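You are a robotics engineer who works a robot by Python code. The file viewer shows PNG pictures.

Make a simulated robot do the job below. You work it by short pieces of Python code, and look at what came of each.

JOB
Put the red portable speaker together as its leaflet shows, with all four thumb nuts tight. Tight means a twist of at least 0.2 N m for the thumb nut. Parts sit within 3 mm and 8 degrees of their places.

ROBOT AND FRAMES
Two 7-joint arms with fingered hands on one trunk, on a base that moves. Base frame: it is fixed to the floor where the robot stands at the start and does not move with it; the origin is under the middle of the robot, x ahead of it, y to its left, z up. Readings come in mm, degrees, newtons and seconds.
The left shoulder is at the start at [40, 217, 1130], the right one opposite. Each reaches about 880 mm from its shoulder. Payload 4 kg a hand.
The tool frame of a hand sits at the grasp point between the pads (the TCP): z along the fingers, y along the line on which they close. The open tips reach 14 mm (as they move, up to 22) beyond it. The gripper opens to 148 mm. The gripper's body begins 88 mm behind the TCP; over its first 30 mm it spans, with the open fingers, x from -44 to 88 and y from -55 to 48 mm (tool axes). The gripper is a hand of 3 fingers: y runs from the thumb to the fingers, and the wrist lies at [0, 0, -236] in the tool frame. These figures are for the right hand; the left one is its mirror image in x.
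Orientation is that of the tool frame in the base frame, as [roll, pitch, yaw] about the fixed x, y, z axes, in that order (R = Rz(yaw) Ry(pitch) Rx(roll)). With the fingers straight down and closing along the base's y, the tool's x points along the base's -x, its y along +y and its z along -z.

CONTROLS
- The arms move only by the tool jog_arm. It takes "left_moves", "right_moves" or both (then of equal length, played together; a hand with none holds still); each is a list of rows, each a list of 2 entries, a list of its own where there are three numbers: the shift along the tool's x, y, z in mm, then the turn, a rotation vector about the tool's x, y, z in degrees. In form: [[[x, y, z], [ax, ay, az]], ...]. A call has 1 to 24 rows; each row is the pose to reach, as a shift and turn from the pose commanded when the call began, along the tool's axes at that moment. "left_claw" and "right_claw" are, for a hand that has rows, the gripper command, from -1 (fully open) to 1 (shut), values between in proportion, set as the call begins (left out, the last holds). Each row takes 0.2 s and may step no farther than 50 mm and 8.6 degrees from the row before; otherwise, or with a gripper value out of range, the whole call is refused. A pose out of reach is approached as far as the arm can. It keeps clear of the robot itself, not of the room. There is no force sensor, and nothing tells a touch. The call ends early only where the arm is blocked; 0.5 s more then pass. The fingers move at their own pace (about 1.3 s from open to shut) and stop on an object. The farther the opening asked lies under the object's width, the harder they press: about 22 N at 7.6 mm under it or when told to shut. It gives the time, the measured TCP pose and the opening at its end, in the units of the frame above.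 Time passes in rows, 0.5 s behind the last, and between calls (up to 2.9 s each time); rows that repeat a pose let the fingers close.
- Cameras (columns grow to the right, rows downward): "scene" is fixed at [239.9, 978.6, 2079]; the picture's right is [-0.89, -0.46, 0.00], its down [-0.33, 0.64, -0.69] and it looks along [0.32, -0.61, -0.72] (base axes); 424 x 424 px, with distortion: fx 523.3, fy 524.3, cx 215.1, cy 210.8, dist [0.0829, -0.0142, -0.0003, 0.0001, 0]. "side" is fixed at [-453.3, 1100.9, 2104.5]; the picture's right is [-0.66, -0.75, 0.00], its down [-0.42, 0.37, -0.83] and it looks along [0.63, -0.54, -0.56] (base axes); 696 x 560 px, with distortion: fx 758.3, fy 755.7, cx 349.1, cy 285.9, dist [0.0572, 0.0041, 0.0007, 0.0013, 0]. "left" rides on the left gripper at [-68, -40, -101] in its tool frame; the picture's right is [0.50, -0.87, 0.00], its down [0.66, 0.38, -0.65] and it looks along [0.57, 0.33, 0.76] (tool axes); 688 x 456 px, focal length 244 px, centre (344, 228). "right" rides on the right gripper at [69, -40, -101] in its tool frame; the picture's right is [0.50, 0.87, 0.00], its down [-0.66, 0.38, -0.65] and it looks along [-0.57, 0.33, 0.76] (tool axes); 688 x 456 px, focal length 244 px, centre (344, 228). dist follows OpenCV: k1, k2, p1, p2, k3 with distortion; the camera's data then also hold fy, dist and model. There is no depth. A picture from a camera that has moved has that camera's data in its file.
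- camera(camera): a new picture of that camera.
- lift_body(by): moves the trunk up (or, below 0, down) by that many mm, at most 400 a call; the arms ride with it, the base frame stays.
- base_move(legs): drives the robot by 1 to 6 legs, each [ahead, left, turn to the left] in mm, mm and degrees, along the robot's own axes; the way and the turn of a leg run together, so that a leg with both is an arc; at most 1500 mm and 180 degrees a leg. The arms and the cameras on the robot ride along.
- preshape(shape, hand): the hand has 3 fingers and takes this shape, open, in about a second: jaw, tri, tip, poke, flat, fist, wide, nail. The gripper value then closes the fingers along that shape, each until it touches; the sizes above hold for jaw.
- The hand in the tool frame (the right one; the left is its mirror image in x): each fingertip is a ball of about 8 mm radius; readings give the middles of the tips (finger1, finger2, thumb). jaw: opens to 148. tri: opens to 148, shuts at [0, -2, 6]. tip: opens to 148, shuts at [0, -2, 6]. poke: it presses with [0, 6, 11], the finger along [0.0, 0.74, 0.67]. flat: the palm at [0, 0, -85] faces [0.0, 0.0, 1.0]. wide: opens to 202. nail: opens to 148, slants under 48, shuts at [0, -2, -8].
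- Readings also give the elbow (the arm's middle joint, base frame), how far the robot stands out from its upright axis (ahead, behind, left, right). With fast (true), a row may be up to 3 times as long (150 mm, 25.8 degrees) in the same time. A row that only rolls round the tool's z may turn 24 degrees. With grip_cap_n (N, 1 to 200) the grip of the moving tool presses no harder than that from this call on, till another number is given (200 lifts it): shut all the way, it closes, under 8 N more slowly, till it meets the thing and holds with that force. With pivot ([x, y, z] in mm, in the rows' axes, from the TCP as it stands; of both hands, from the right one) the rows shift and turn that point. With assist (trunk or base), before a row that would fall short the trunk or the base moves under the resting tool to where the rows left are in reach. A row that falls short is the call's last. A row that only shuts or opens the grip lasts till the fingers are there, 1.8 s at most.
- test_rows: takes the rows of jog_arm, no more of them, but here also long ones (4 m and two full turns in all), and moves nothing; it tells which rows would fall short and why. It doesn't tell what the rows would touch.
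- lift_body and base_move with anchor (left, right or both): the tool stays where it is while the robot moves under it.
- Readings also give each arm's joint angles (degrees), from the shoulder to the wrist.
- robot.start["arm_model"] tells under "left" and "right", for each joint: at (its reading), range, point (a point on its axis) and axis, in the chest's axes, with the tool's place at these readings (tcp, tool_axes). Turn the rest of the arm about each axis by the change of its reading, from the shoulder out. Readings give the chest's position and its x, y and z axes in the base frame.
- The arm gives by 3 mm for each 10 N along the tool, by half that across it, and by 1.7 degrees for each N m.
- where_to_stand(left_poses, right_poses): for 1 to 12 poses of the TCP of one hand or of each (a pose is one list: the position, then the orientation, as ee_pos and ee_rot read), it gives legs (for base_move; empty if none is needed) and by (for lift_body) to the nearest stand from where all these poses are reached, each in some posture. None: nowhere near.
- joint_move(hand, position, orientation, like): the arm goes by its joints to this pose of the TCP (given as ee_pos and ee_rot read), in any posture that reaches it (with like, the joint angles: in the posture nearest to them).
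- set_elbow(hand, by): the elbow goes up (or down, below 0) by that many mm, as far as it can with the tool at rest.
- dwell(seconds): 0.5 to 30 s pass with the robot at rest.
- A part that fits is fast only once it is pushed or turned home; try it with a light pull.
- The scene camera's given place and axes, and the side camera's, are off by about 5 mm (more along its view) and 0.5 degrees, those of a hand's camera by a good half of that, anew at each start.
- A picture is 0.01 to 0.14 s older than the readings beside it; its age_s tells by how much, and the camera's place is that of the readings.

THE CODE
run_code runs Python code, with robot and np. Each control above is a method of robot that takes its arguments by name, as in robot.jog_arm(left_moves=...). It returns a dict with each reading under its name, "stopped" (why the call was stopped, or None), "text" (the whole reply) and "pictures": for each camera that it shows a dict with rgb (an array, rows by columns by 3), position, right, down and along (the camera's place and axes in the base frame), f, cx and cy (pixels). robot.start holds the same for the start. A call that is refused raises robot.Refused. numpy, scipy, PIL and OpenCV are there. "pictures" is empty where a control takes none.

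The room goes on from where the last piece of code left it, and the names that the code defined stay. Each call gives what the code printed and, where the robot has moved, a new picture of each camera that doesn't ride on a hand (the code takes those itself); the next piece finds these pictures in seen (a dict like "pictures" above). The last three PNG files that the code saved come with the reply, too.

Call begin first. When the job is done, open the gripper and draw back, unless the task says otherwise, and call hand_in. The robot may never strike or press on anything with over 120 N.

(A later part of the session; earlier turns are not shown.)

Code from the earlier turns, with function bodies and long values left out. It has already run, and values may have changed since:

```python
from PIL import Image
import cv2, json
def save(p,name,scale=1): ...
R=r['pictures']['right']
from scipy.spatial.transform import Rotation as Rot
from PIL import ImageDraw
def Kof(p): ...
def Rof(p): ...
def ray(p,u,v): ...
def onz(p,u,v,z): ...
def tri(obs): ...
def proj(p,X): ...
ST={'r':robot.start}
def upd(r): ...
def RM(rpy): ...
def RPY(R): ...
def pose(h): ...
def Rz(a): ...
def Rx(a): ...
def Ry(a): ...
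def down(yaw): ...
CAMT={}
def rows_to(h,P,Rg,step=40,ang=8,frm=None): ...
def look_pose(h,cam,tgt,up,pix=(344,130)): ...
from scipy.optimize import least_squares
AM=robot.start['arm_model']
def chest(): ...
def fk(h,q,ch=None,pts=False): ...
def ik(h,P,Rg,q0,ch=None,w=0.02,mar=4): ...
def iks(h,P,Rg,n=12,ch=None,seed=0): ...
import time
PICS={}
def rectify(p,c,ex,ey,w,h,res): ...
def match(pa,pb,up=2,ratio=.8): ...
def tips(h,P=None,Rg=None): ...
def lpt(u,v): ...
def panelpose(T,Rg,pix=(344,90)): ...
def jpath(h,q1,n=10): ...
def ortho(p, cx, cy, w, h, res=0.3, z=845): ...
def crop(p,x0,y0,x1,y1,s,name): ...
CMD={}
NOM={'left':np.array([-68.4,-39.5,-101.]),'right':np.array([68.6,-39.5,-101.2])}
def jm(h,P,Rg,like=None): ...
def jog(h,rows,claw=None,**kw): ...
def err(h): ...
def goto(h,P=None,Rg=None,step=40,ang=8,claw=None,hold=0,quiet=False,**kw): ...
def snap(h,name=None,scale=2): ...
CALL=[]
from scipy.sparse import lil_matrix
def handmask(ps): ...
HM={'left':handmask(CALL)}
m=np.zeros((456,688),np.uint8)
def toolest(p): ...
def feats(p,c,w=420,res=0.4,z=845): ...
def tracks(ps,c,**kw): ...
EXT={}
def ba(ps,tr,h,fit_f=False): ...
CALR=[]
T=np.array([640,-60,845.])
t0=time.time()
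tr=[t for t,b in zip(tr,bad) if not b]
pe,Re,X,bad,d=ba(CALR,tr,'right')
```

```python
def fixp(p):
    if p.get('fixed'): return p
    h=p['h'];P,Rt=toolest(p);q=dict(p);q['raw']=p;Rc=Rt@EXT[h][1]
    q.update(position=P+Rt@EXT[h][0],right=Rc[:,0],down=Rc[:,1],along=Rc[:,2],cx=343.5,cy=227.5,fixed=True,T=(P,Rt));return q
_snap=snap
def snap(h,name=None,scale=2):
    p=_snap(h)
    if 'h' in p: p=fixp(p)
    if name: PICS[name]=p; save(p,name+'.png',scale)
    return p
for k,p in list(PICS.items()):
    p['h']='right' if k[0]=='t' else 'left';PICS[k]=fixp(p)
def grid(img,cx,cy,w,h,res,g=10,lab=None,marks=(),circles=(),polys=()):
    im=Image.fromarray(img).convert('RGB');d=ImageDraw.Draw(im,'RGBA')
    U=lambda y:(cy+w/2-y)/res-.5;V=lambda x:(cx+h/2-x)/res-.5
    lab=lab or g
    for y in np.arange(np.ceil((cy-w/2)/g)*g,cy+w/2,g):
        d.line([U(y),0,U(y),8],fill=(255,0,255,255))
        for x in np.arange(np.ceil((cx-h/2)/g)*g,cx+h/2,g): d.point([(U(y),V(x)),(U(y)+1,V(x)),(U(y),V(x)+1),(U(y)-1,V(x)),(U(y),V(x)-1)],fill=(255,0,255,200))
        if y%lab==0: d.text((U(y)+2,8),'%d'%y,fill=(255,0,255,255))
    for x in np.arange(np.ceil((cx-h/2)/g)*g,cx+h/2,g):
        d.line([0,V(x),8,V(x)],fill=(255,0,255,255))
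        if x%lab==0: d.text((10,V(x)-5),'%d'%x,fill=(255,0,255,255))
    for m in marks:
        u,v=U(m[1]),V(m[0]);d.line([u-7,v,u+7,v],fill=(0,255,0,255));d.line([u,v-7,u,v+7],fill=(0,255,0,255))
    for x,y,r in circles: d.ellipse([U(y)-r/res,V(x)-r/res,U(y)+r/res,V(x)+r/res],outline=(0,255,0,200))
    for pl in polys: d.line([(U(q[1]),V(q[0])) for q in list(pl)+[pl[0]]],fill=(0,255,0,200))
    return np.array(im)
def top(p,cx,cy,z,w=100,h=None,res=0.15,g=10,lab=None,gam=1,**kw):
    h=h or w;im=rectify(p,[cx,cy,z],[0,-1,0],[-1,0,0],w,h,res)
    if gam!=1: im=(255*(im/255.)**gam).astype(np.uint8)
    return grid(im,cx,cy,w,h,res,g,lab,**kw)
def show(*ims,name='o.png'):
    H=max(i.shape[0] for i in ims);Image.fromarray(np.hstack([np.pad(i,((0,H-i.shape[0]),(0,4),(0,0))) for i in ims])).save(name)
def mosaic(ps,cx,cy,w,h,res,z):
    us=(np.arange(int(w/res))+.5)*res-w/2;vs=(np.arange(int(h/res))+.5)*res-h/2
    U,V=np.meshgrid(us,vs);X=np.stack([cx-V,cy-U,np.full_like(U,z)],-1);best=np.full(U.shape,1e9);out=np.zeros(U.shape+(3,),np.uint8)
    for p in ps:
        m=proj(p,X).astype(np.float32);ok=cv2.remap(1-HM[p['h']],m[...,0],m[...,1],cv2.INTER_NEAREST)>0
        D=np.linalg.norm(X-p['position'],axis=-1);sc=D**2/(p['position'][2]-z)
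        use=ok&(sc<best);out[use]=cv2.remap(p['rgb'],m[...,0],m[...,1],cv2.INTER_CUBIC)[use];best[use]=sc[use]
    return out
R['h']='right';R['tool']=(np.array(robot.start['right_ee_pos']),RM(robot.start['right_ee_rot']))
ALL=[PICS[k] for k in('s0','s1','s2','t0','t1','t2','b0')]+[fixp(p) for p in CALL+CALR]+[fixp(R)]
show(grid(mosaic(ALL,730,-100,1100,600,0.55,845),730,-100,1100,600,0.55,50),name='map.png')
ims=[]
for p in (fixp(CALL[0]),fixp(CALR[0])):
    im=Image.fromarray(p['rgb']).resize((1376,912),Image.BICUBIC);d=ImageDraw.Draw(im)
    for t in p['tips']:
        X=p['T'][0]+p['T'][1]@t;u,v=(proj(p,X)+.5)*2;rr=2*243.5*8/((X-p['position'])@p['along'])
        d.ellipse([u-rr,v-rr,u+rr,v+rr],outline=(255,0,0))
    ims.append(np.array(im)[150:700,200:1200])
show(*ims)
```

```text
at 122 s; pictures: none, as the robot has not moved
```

View /workdir/runs/start0/map.png

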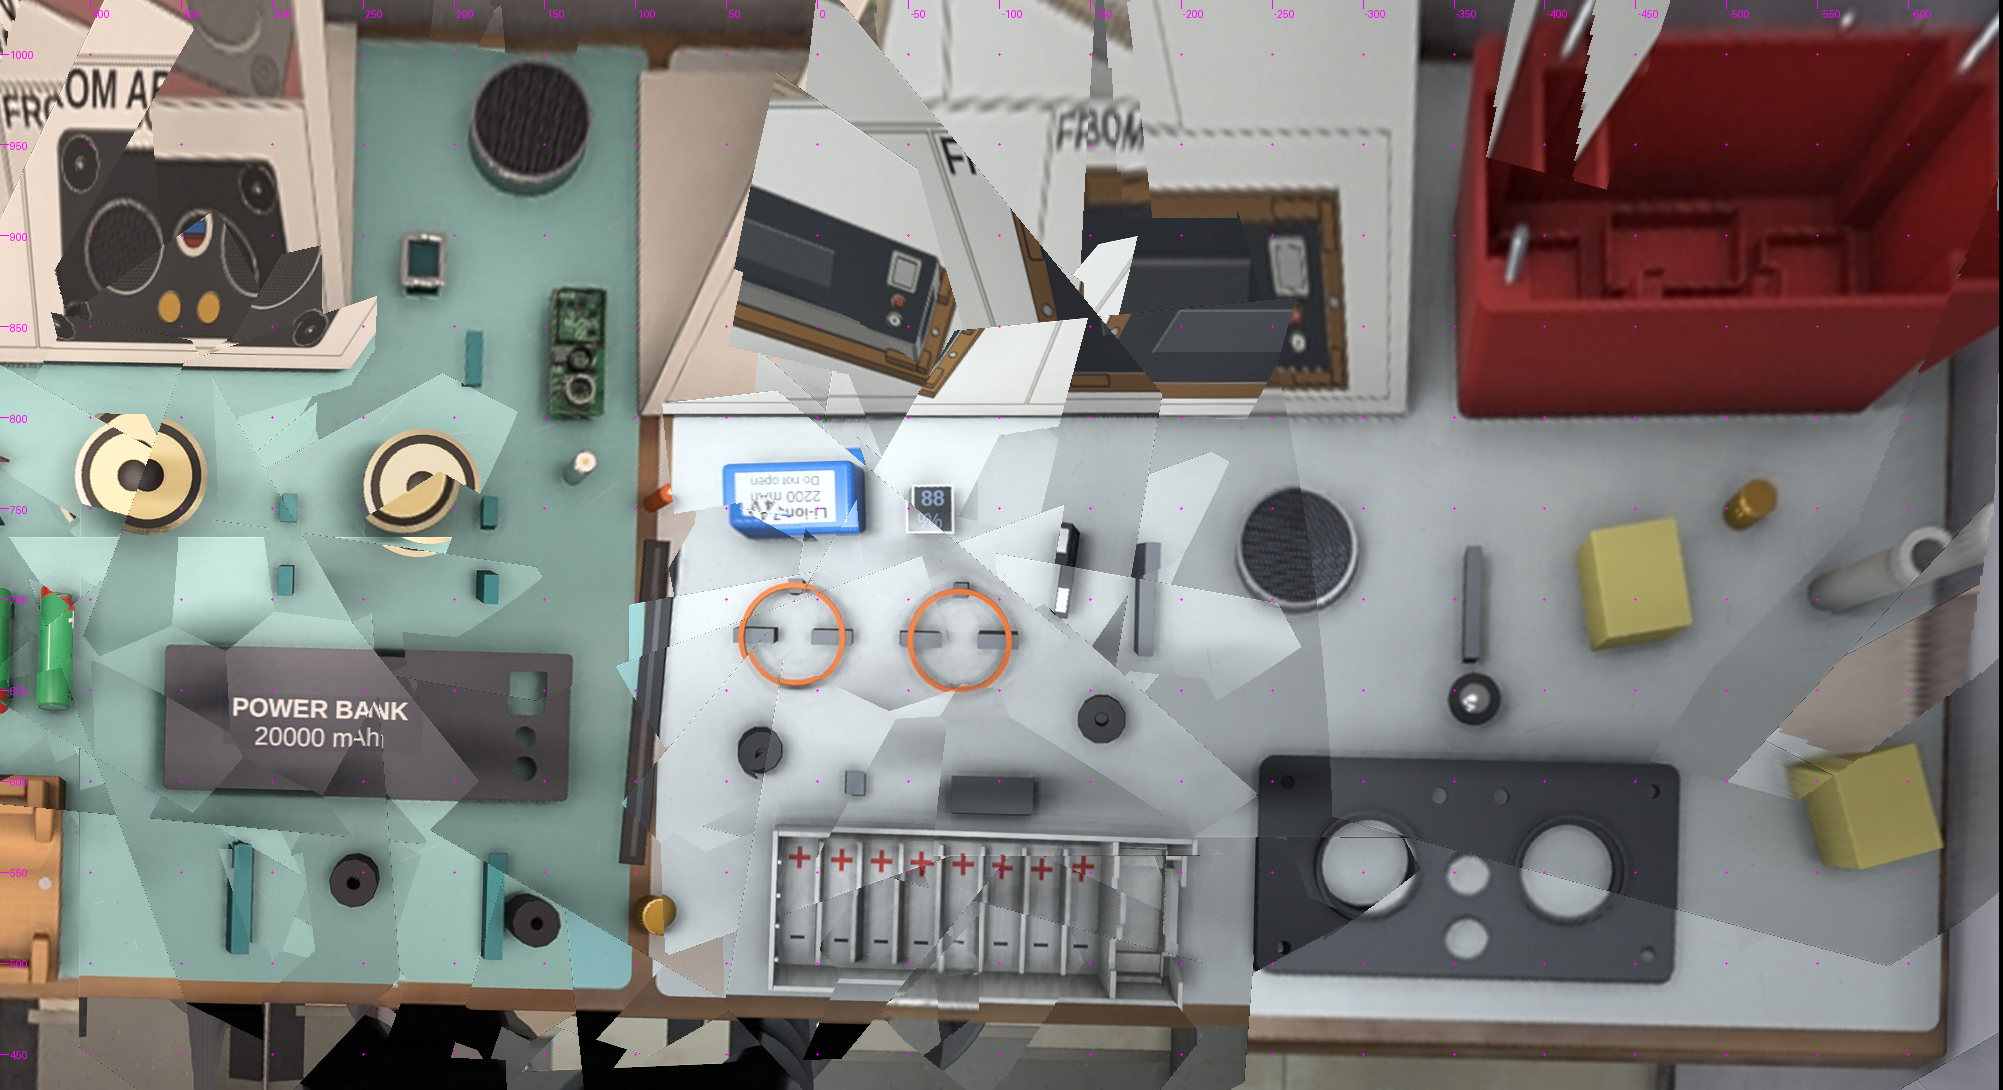

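View /workdir/runs/start0/o.png

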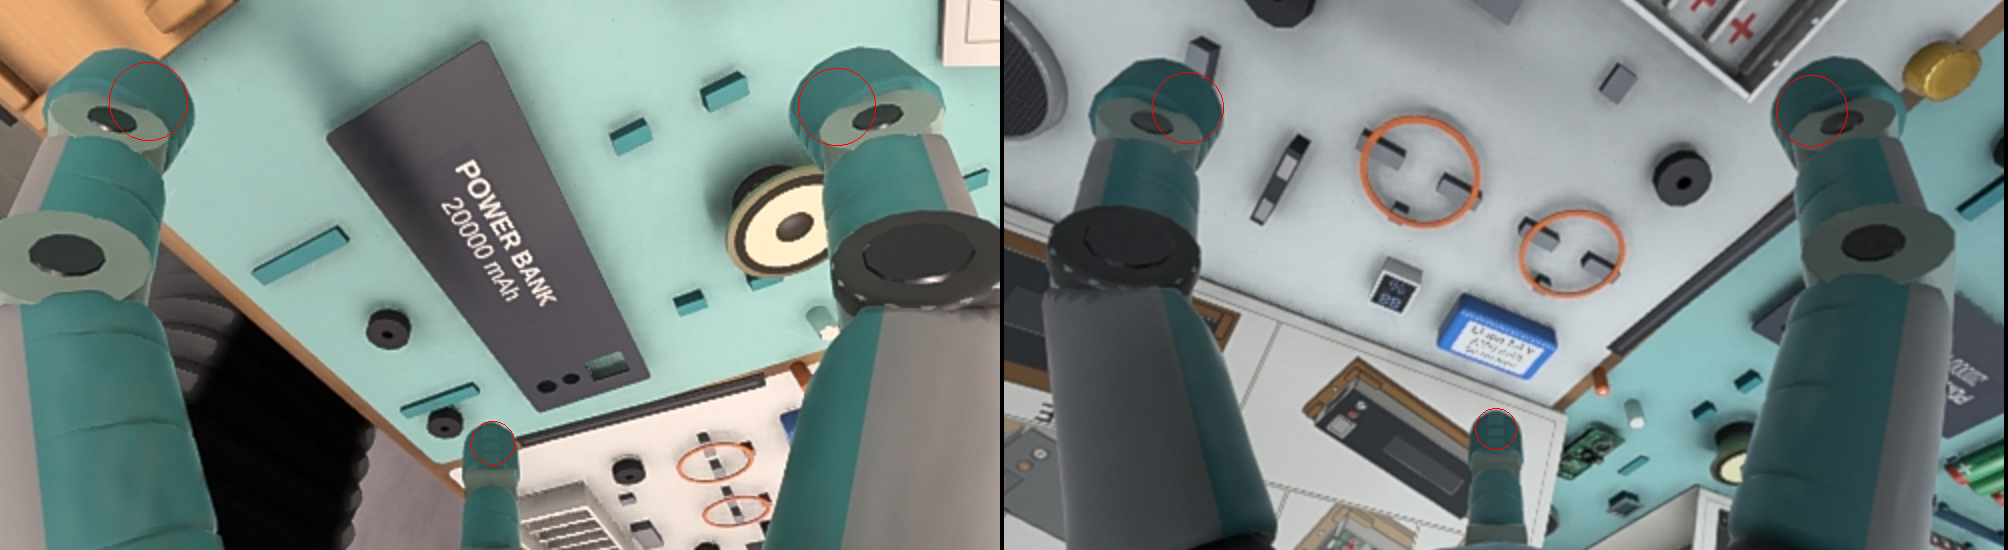

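```python
def show(*ims,name='o.png'):
    H=max(i.shape[0] for i in ims);im=Image.fromarray(np.hstack([np.pad(i,((0,H-i.shape[0]),(0,4),(0,0))) for i in ims]))
    if max(im.size)>1900: im=im.resize((int(im.width*1900/max(im.size)),int(im.height*1900/max(im.size))),Image.LANCZOS)
    im.save(name)
def reach(h,P,Rg):
    tx=robot.test_rows(**{h+'_moves':rows_to(h,P,Rg,60,16,CMD[h])[:24]})['text']
    if 'short' in tx.split('\n')[0]: print(tx.split('\n')[0]);return False
    return True
goto('right',[640,-250,1020],down(30))
Rg=down(100)
if reach('left',[470,520,960],Rg): goto('left',[470,520,960],Rg);b1=snap('left','b1')
if reach('left',[420,520,1000],Rg): goto('left',[420,520,1000],Rg);b2=snap('left','b2')
print(b1['position'],b2['position'])
```

```text
[ 495.43  592.16 1057.48] [ 444.91  592.27 1097.61]
at 128 s; pictures: scene, side, b1.png, b2.png
```

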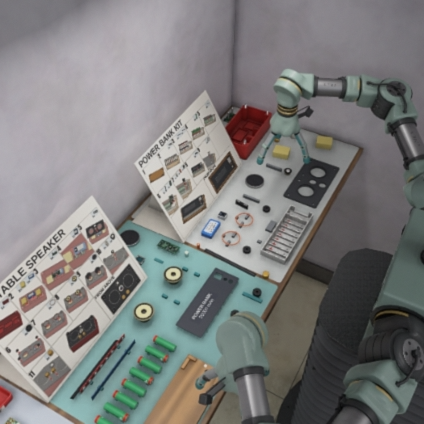

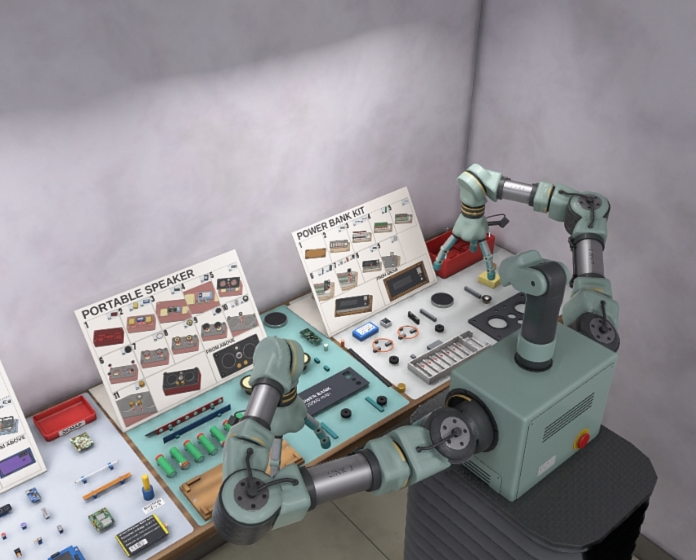

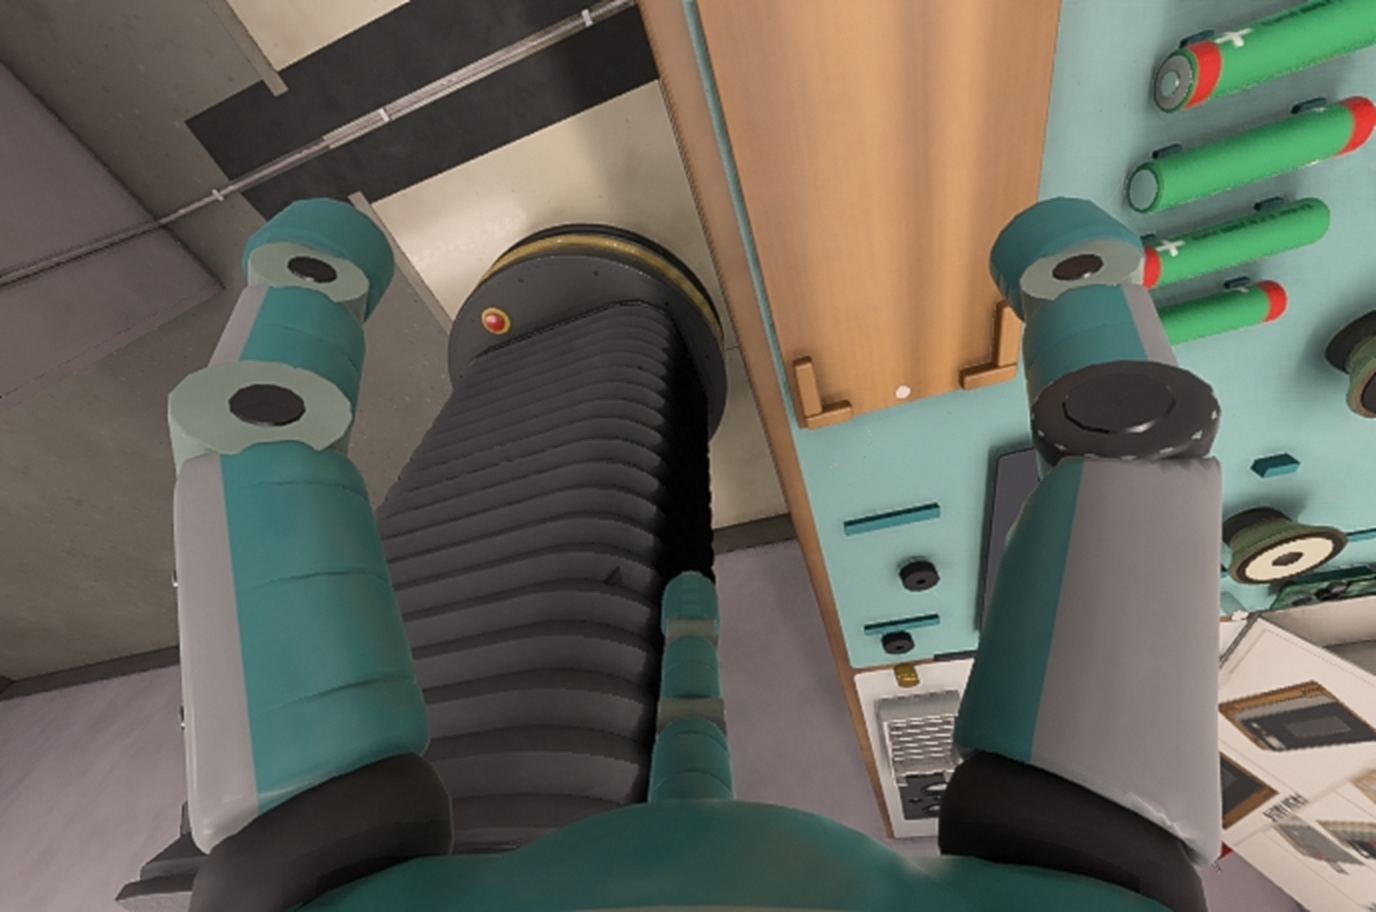

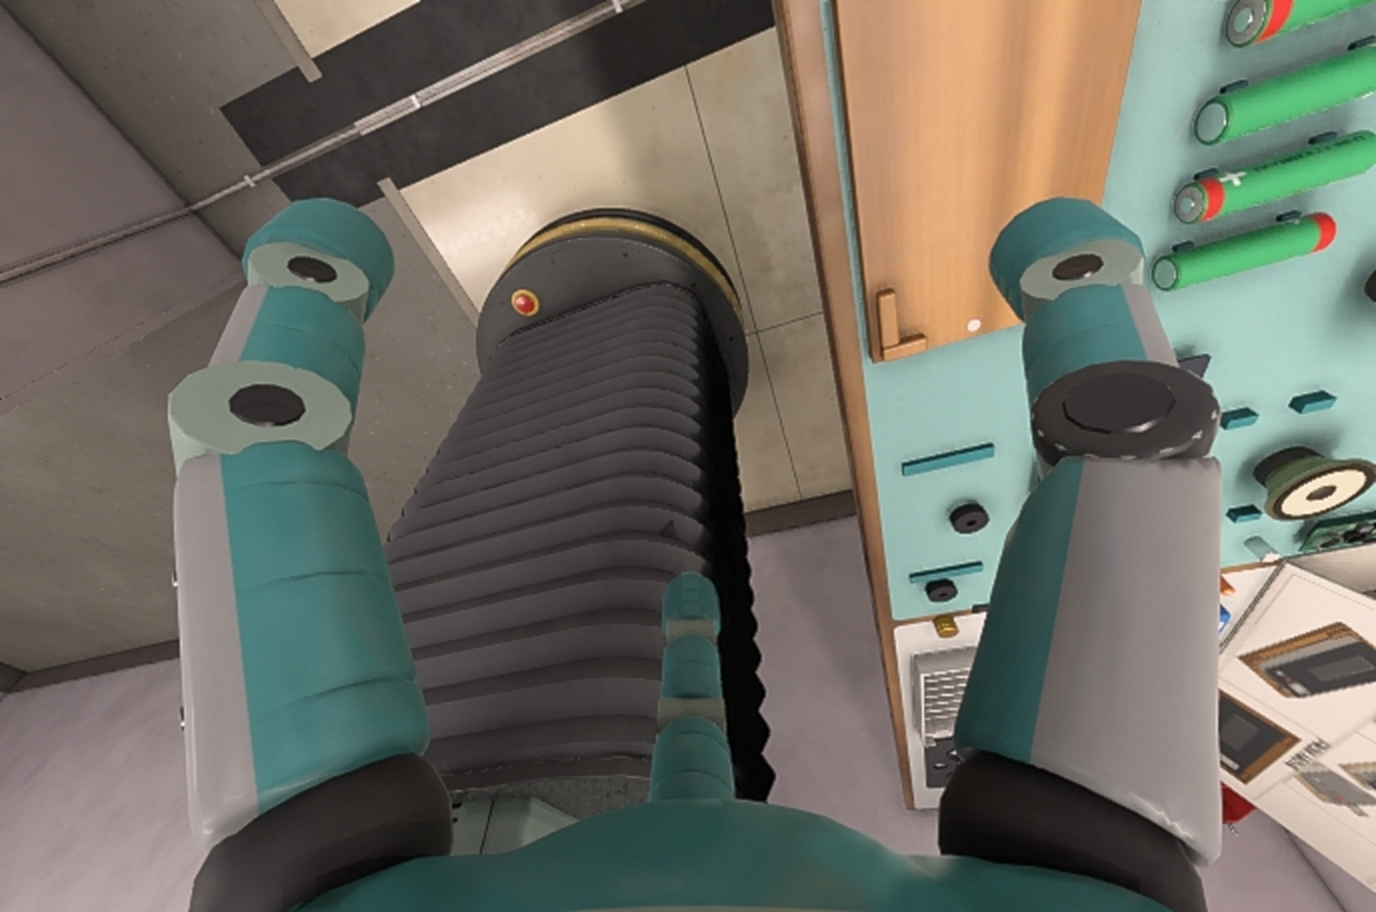

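```python
def ony(p,u,v,y):
    o,d=ray(p,u,v);return o+d*(y-o[1])/d[1]
def px(u,v,s=2): return (u+.5)/s-.5,(v+.5)/s-.5
for p,uv in [(b2,(745,560)),(b2,(770,780)),(b2,(735,430)),(b1,(715,560)),(b1,(712,470))]:
    print([ony(p,*px(*uv),y) for y in (60,20)])
print(tri([(b1,*px(615,572)),(b2,*px(672,523))]))
print(tri([(b1,*px(494,321)),(b2,*px(525,303))]))
print(tri([(b1,*px(888,837)),(b2,*px(908,808)),(fixp(R),*px(265,10))]))
# wall foot
for uv in [(750,533),(850,515)]: print(onz(b2,*px(*uv),100), onz(b2,*px(uv[0],uv[1]-22),0))
for uv in [(20,693),(170,668)]: print(onz(b2,*px(*uv),0))
```

```text
[array([329.18,  60.  , 694.26]), array([320.48,  20.  , 663.95])]
[array([330.97,  60.  , 950.91]), array([322.41,  20.  , 939.88])]
[array([335.83,  60.  , 412.86]), array([327.63,  20.  , 361.4 ])]
[array([337.92,  60.  , 644.42]), array([326.08,  20.  , 613.37])]
[array([340.18,  60.  , 461.92]), array([328.51,  20.  , 417.15])]
(array([317.  , 289.13, 811.97]), [0.04, 0.04])
(array([ 42.07, 349.93, 261.88]), [0.32, 0.32])
(array([ 451.25, -622.91,  835.64]), [1.39, 2.02, 0.84])
[ 211.74 -595.48  100.  ] [ 218.6  -605.72    0.  ]
[ 519.52 -618.67  100.  ] [ 541.88 -634.      0.  ]
[-3757.98  -645.78     0.  ]
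[-2728.89  -721.04     0.  ]
at 128 s; pictures: none, as the robot has not moved
```

```python
def basepose(): return np.array(ST['r']['robot x, y, heading'],float)
def _carry(b0,b1,dz=0):
    Rr=Rz(b1[2]-b0[2])
    for h in CMD:
        P,Rt=CMD[h];CMD[h]=(Rr@(P-[b0[0],b0[1],0])+[b1[0],b1[1],dz],Rr@Rt)
def base_to(x,y,hd,turn_first=True):
    b0=basepose();dh=hd-b0[2];d=np.array([x-b0[0],y-b0[1],0])
    l=Rz(-(hd if turn_first else b0[2]))@d
    legs=[[0,0,float(dh)]] if abs(dh)>.7 else []
    mv=[[float(l[0]),float(l[1]),0]] if np.linalg.norm(l)>3 else []
    legs=legs+mv if turn_first else mv+legs
    r=upd(robot.base_move(legs=legs));_carry(b0,basepose())
    print('base',basepose(),'out',r['stands out'],'err',*[err(h)[0] for h in CMD]);return r
def lift(by):
    r=upd(robot.lift_body(by=by));_carry(basepose(),basepose(),by);print('lift',r['chest position'],*[err(h)[0] for h in CMD]);return r
def info():
    r=ST['r']
    for h in('left','right'): print(h,r[h+'_ee_pos'],r[h+'_ee_rot'],'q',r[h+'_joint angles'],'el',r[h+'_elbow'],'open',r[h+'_opening'])
    print(r['robot x, y, heading'],r['stands out'],r['chest position'])
goto('left',[550,400,1080],down(100))
goto('right',[550,-200,1130],down(-30))
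base_to(200,-130,35)
info()
```

```text
base [ 201.2 -141.6   35.1] out [523.0, 276.0, 542.0, 578.0] err [2.94 4.87 0.  ] [2.78 3.66 1.  ]
left [410.3, 318.2, 1080.0] [179.7, -0.2, -45.0] q [122.8, 49.1, -99.6, 107.7, -106.6, 121.3, 26.8] el [143.2, 400.4, 1267.1] open 147.8
right [756.0, -173.3, 1131.0] [-180.0, -0.1, -174.7] q [135.4, 55.3, -110.0, 97.7, -111.3, 131.9, 113.0] el [663.8, -425.9, 1283.1] open 148.0
[201.2, -141.6, 35.1] [523.0, 276.0, 542.0, 578.0] [207.2, -137.7, 1128.3]
at 136 s; pictures: scene, side
```

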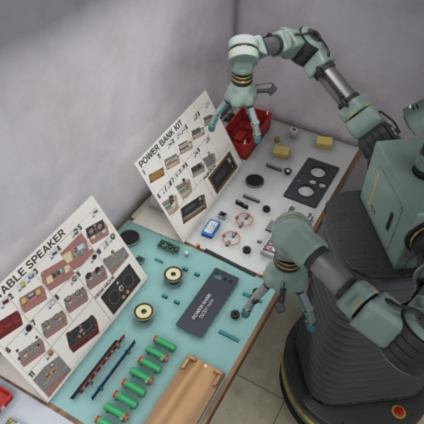

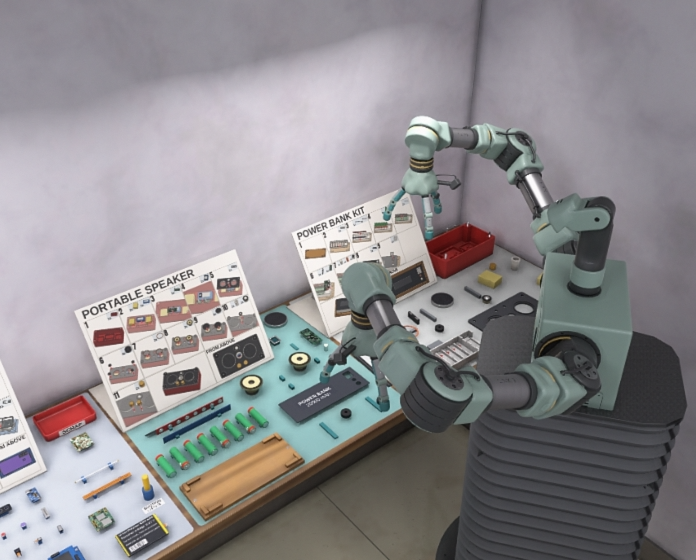

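```python
def resync(h):
    P,Rt=pose(h);jm(h,P,Rt,ST['r'][h+'_joint angles'])
def gosafe(h,P,Rg,seg=80,ymin=-545,**kw):
    P=np.array(P,float);p0,R0=CMD[h];n=int(np.ceil(max(np.linalg.norm(P-p0)/seg,1)))
    rv=Rot.from_matrix(R0.T@Rg).as_rotvec()
    if not reach(h,P,Rg): return False
    for k in range(1,n+1):
        r=goto(h,p0+(P-p0)*k/n,R0@Rot.from_rotvec(rv*k/n).as_matrix(),**kw)
        if r['stopped']: return False
        if r['right_elbow'][1]<ymin: print('elbow near wall',r['right_elbow']);return False
    return True
resync('left');resync('right')
print(gosafe('right',[760,-430,1060],down(-15)));info()
```

```text
right hand would fall short: row 5 (row 5: joint 1, 6 at its end (1 is at the shoulder); short by 42.0 mm and 3.0 degrees; another posture of the arm reaches the last pose; with assist the robot looks for a place from which the rows are in reach)
False
left [409.7, 319.1, 1080.2] [179.6, -0.2, -44.9] q [122.7, 49.1, -99.6, 107.7, -106.6, 121.3, 26.8] el [143.2, 400.4, 1267.1] open 147.8
right [754.7, -169.9, 1130.8] [-179.9, -0.1, -174.7] q [135.3, 55.1, -110.0, 97.6, -111.2, 131.9, 113.1] el [662.4, -425.5, 1284.9] open 148.0
[201.2, -141.5, 35.1] [524.0, 276.0, 543.0, 576.0] [207.4, -136.2, 1128.2]
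at 137 s; pictures: scene, side
```

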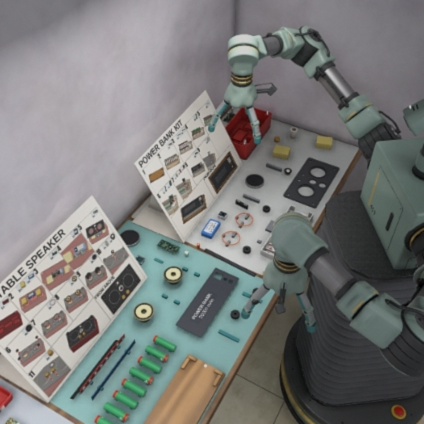

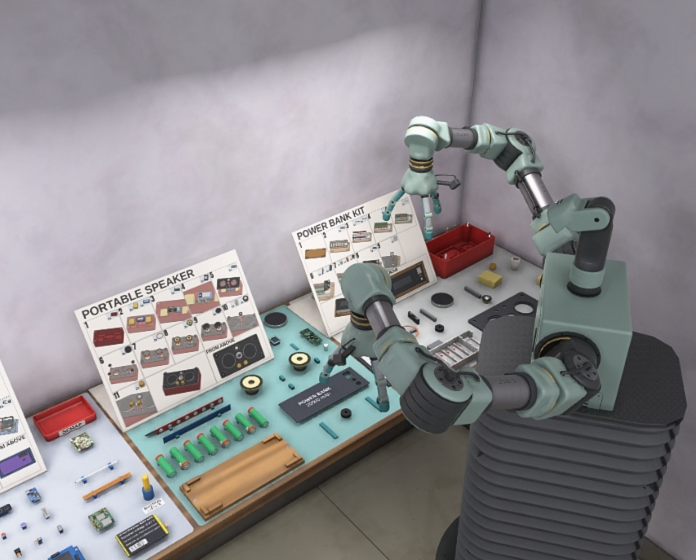

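```python
def chest_at(x,y,hd,z=1128): return np.array([x,y,z])+Rz(hd)@np.array([4.5,0,0]),Rz(hd)
def ik_el(h,P,Rg,q0,ch=None,ely=-480,mar=5):
    rg=np.array(AM[h]['range']);lo=rg[:,0]+mar;hi=rg[:,1]-mar;mid=(lo+hi)/2;half=(hi-lo)/2
    def f(q):
        p,Rt,ps=fk(h,q,ch,True)
        return np.r_[p-P,3*np.degrees(Rot.from_matrix(Rt.T@Rg).as_rotvec()),((q-mid)/half)**3,0.05*max(0,ely-ps[3][1])]
    s=least_squares(f,np.clip(q0,lo+.1,hi-.1),bounds=(lo,hi),max_nfev=80)
    return s.x.round(),round(np.linalg.norm(s.fun[:6]),1),fk(h,s.x,ch,True)[2][3].round()
np.set_printoptions(precision=1,suppress=True,linewidth=200)
q0=np.array(ST['r']['right_joint angles'])
for b in [(201,-141,35,1128),(201,-141,35,1230),(220,-100,0,1128),(215,-100,15,1128),(210,-200,20,1200),(250,-230,70,1200)]:
    print(b);ch=chest_at(*b)
    for P,Rg in [([850,-470,1000],down(-15)),([860,-465,880],down(0)),([975,-530,855],Ry(-15)@down(30)),([580,-580,855],down(60)),([700,-560,870],down(60))]:
        print('   ',P,*ik_el('right',np.array(P),Rg,q0,ch))
```

```text
(201, -141, 35, 1128)
    [850, -470, 1000] [  61.   85.  -37.   80. -159.  150.   70.] 0.2 [ 609. -561. 1128.]
    [860, -465, 880] [  77.   88.  -79.   81. -124.  107.   84.] 0.3 [ 601. -568. 1126.]
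    [975, -530, 855] [ 115.   76. -142.   51.  -87.   68.   46.] 0.2 [ 644. -521. 1153.]
    [580, -580, 855] [-18. 135. -84. 124.  50.  19. -80.] 0.0 [ 581. -481. 1352.]
    [700, -560, 870] [ 128.  121. -109.  107. -159.  141.   -3.] 0.1 [ 444. -633. 1020.]
(201, -141, 35, 1230)
    [850, -470, 1000] [  31.   90.  -30.   83. -126.  111.   97.] 0.3 [ 592. -576. 1231.]
    [860, -465, 880] [ 113.   82. -142.   77. -100.   74.   95.] 0.3 [ 623. -547. 1237.]
    [975, -530, 855] [  87.   71. -132.   42.  -66.   53.   42.] 0.1 [ 665. -491. 1203.]
    [580, -580, 855] [  -5.  117.  -84.  118. -150.    2.  127.] 0.4 [ 564. -564. 1369.]
    [700, -560, 870] [ 137.  128. -126.  103. -159.  125.    3.] 0.2 [ 429. -615. 1069.]
(220, -100, 0, 1128)
    [850, -470, 1000] [ 109.   32. -119.   44. -101.  109.   78.] 0.0 [ 571. -484. 1225.]
    [860, -465, 880] [  97.   32. -115.   45.  -99.   95.   71.] 0.0 [ 584. -484. 1157.]
    [975, -530, 855] [  86.   23. -103.   11.  -95.   73.   27.] 27.2 [ 607. -429. 1099.]
    [580, -580, 855] [ 130.   83. -142.  112. -117.   92.   29.] 0.2 [ 325. -675. 1153.]
    [700, -560, 870] [ 120.   59. -142.   89.  -95.   78.   28.] 0.4 [ 449. -618. 1212.]
(215, -100, 15, 1128)
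    [850, -470, 1000] [ 128.   53. -142.   65.  -92.  100.   89.] 0.2 [ 575. -515. 1257.]
    [860, -465, 880] [ 114.   53. -142.   65.  -85.   81.   82.] 0.1 [ 599. -509. 1204.]
    [975, -530, 855] [ 85.  41. -98.  11. -99.  82.  21.] 2.2 [ 650. -430. 1103.]
    [580, -580, 855] [ 141.  117. -126.  117. -159.  141.   -5.] 0.2 [ 321. -642. 1004.]
    [700, -560, 870] [  55.   90.  -59.   98. -123.  104.   21.] 0.2 [ 434. -642. 1126.]
(210, -200, 20, 1200)
    [850, -470, 1000] [ 124.   54. -142.   79.  -91.   86.  112.] 0.5 [ 609. -589. 1309.]
    [860, -465, 880] [ 108.   51. -142.   74.  -85.   68.  102.] 0.4 [ 638. -565. 1253.]
    [975, -530, 855] [  94.   46. -142.   43.  -64.   54.   51.] 0.3 [ 660. -529. 1197.]
    [580, -580, 855] [ -40.  133.  -38.  129. -159.    8.  148.] 0.8 [ 576. -591. 1370.]
    [700, -560, 870] [ 121.   87. -142.  109. -119.   83.   49.] 0.6 [ 489. -714. 1202.]
(250, -230, 70, 1200)
    [850, -470, 1000] [ 107.  140.  -80.  107. -159.  150.   78.] 0.1 [ 622. -590. 1128.]
    [860, -465, 880] [  12.  123. -103.  104.  -10.   21.   62.] 0.0 [ 754. -418. 1370.]
    [975, -530, 855] [  28.  114. -118.   80.   11.   22.    8.] 0.0 [ 764. -452. 1305.]
    [580, -580, 855] [  46.  142. -142.  128. -111.   22.   72.] 47.4 [ 617. -551. 1376.]
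    [700, -560, 870] [   9.  116. -136.  118.   76.   37. -107.] 0.0 [ 767. -423. 1340.]
at 137 s; pictures: none, as the robot has not moved
```

```python
goto('right',[755,-100,1130],down(15))
base_to(205,0,5,turn_first=False);resync('left');resync('right');info()
print(gosafe('right',[790,-420,1040],down(-20)));info()
c1=snap('right','c1')
```

```text
base [206.4   1.7   4.9] out [564.0, 276.0, 542.0, 535.0] err [ 0.2 -6.6  0.3] [-1.1 -5.1 -0.9]
left [618.1, 287.4, 1079.9] [179.7, -0.1, -75.2] q [122.6, 48.8, -99.5, 107.7, -106.5, 121.2, 27.2] el [431.1, 493.0, 1268.5] open 147.8
right [704.3, -244.0, 1129.9] [-180.0, -0.1, 164.5] q [129.4, 45.7, -106.2, 91.8, -108.0, 127.3, 110.0] el [504.6, -432.2, 1298.9] open 148.0
[206.4, 1.7, 4.9] [564.0, 276.0, 542.0, 533.0] [212.8, 0.7, 1129.3]
True
left [617.9, 286.8, 1080.2] [179.7, -0.1, -75.2] q [122.6, 48.9, -99.4, 107.8, -106.5, 121.2, 27.3] el [431.1, 493.0, 1268.5] open 147.8
right [790.5, -422.6, 1039.3] [179.9, 0.0, 159.9] q [119.5, 51.7, -115.5, 64.2, -113.4, 118.3, 84.4] el [511.1, -459.6, 1240.6] open 148.0
[206.4, 1.7, 4.9] [635.0, 276.0, 542.0, 560.0] [213.0, 0.2, 1129.3]
at 145 s; pictures: scene, side, c1.png
```

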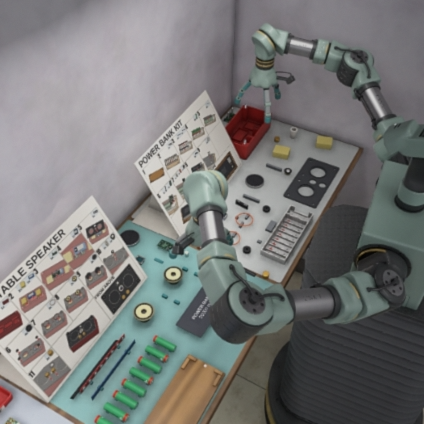

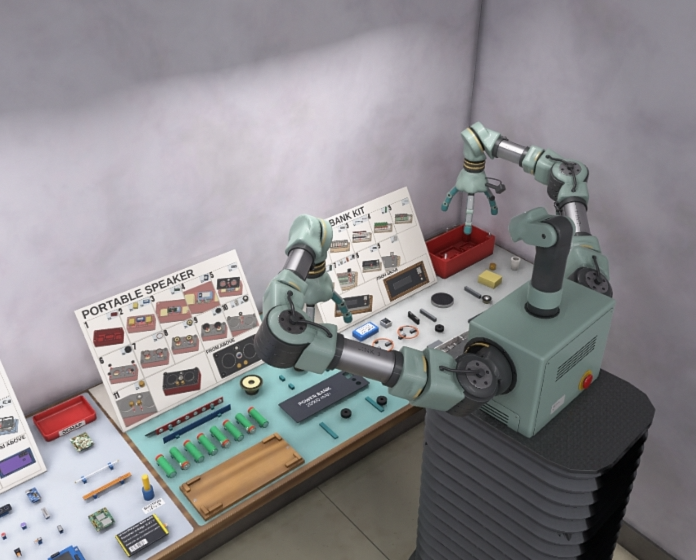

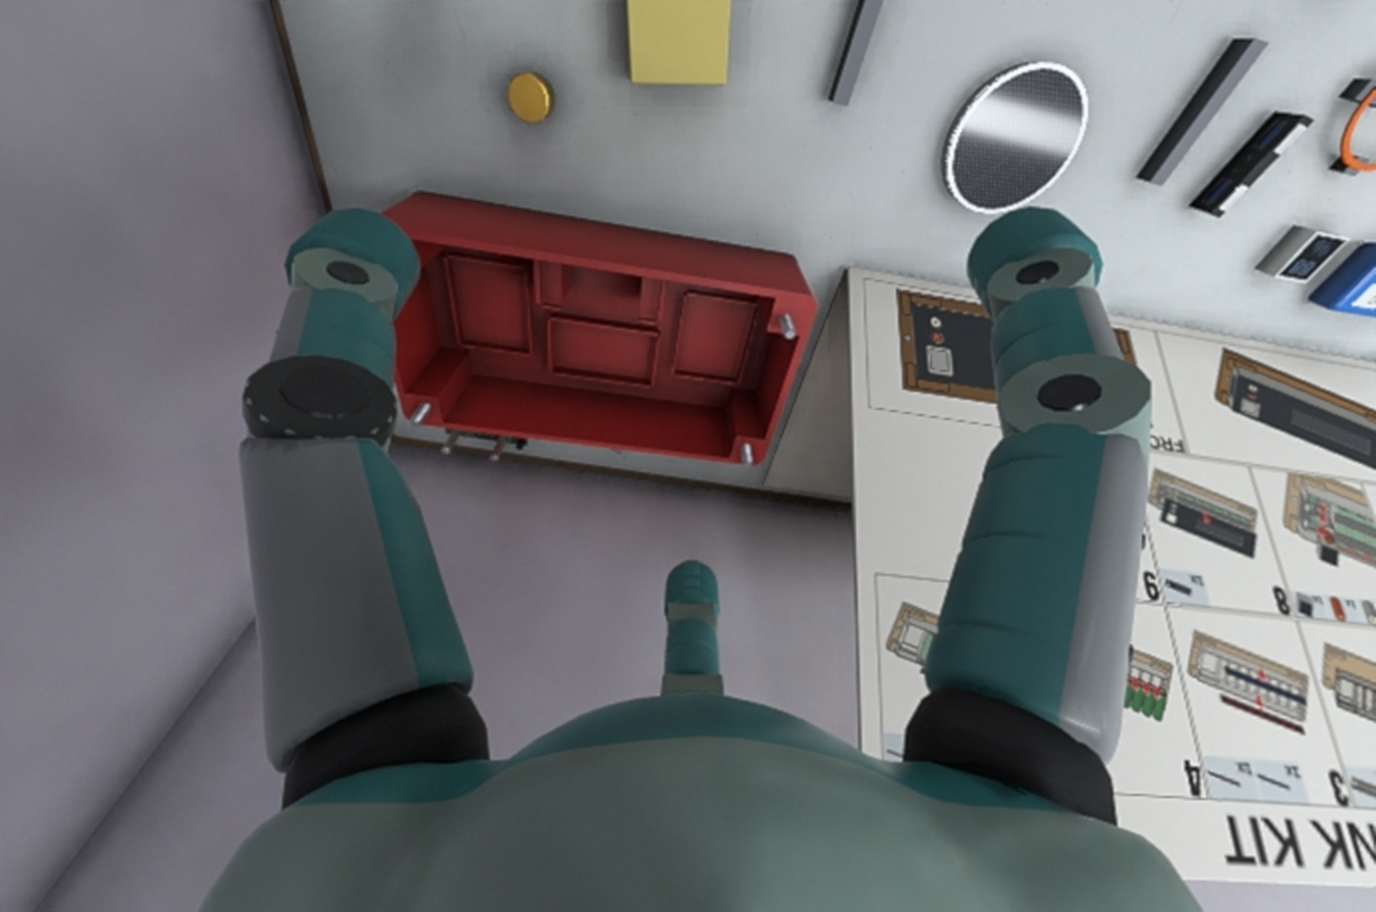

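```python
print(gosafe('right',[880,-460,1030],Ry(-12)@down(-28)));info()
c2=snap('right','c2')
for n,a,b in [('studFL',(788,327),None)]: pass
```

```text
True
left [618.3, 287.0, 1080.0] [179.7, -0.1, -75.2] q [122.6, 48.9, -99.5, 107.8, -106.5, 121.2, 27.2] el [431.1, 493.0, 1268.5] open 147.8
right [880.4, -461.8, 1030.4] [174.5, 10.5, 151.7] q [110.3, 44.6, -108.3, 39.9, -110.7, 104.5, 83.8] el [552.5, -424.1, 1222.8] open 148.0
[206.4, 1.7, 4.9] [721.0, 276.0, 542.0, 598.0] [213.3, 0.5, 1127.8]
at 148 s; pictures: scene, side, c2.png
```

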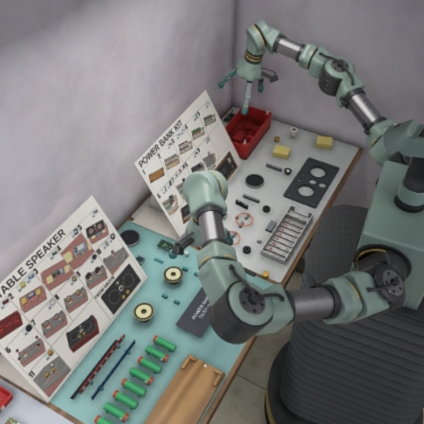

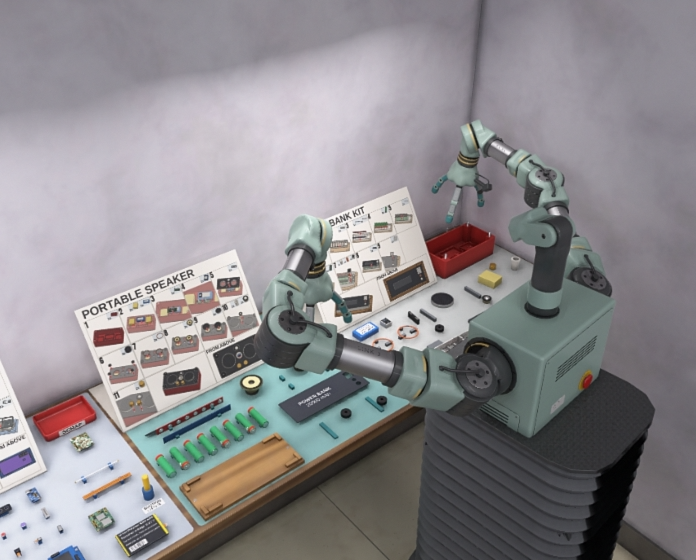

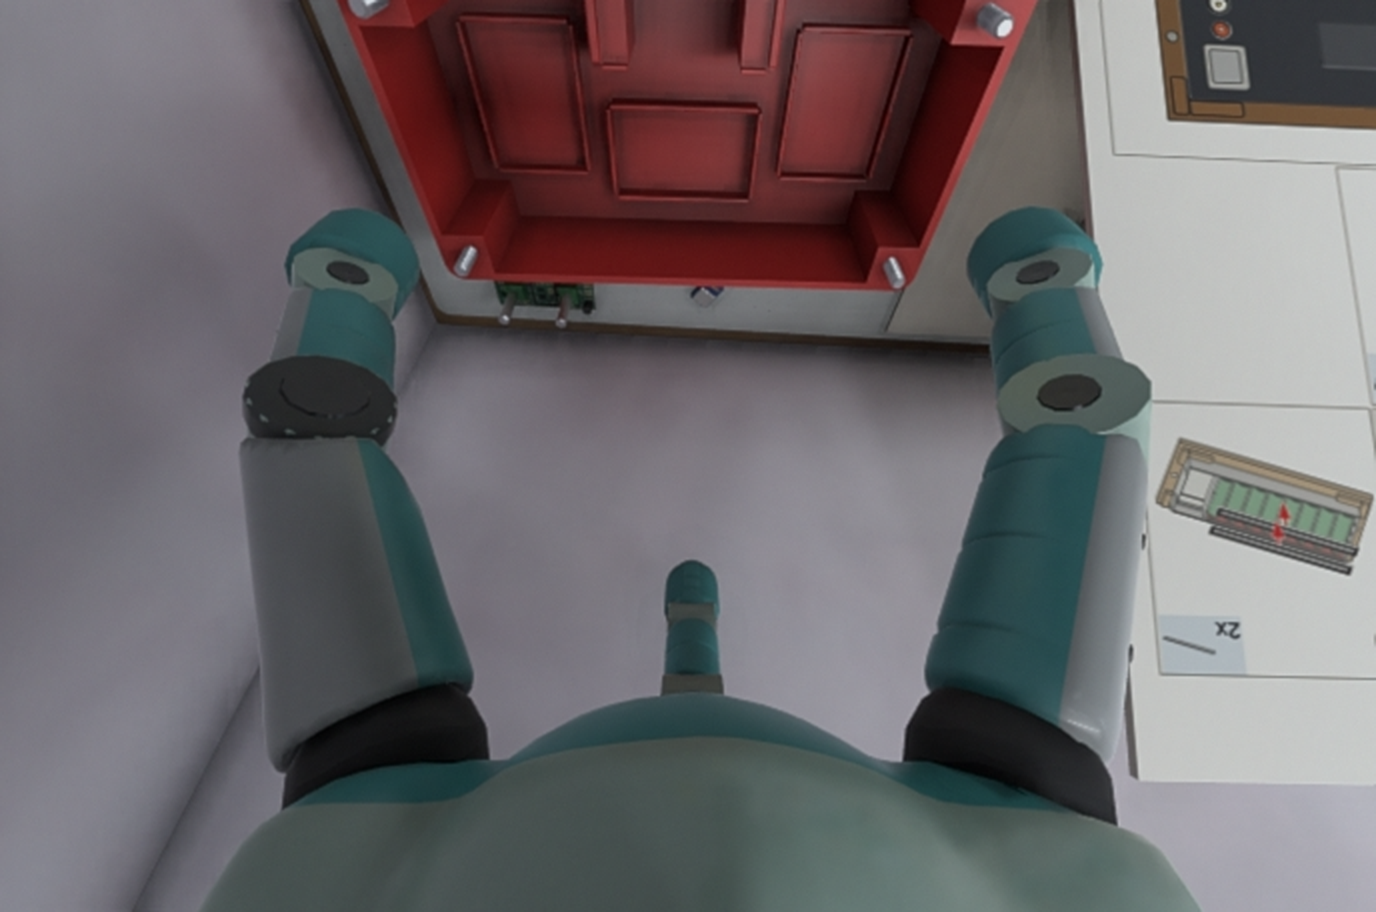

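```python
for n,a,b in [('studFL',(790,333),(1004,28)),('studBL',(746,459),(898,282)),('studBR',(417,419),(461,271)),('shaftR',(445,451),(504,320)),('shaftL',(494,456),(560,323)),('pocket',(547,370),(618,197)),('pocket',(653,384),(750,198)),('corner',(765,484),(886,332))]:
    print(n,*tri([(c1,*px(*a)),(c2,*px(*b))]))
show(top(c2,900,-470,846,330,230,0.25,10,50,gam=.8),name='o1.png')
show(top(c1,860,-470,901,300,180,0.25,10,50,gam=.7),name='o2.png')
```

```text
studFL [ 818.  -364.3  915.2] [0.48, 0.48]
studBL [ 909.7 -363.4  912.5] [0.73, 0.73]
studBR [ 918.  -571.   905.5] [0.96, 0.96]
shaftR [ 965.4 -569.5  881. ] [0.25, 0.25]
shaftL [ 976.7 -540.3  867.8] [0.53, 0.53]
pocket [ 904.6 -501.5  851.3] [1.23, 1.23]
pocket [ 905.9 -428.6  845.6] [0.66, 0.66]
corner [1003.7 -315.   830.5] [0.64, 0.64]
at 148 s; pictures: o1.png, o2.png
```

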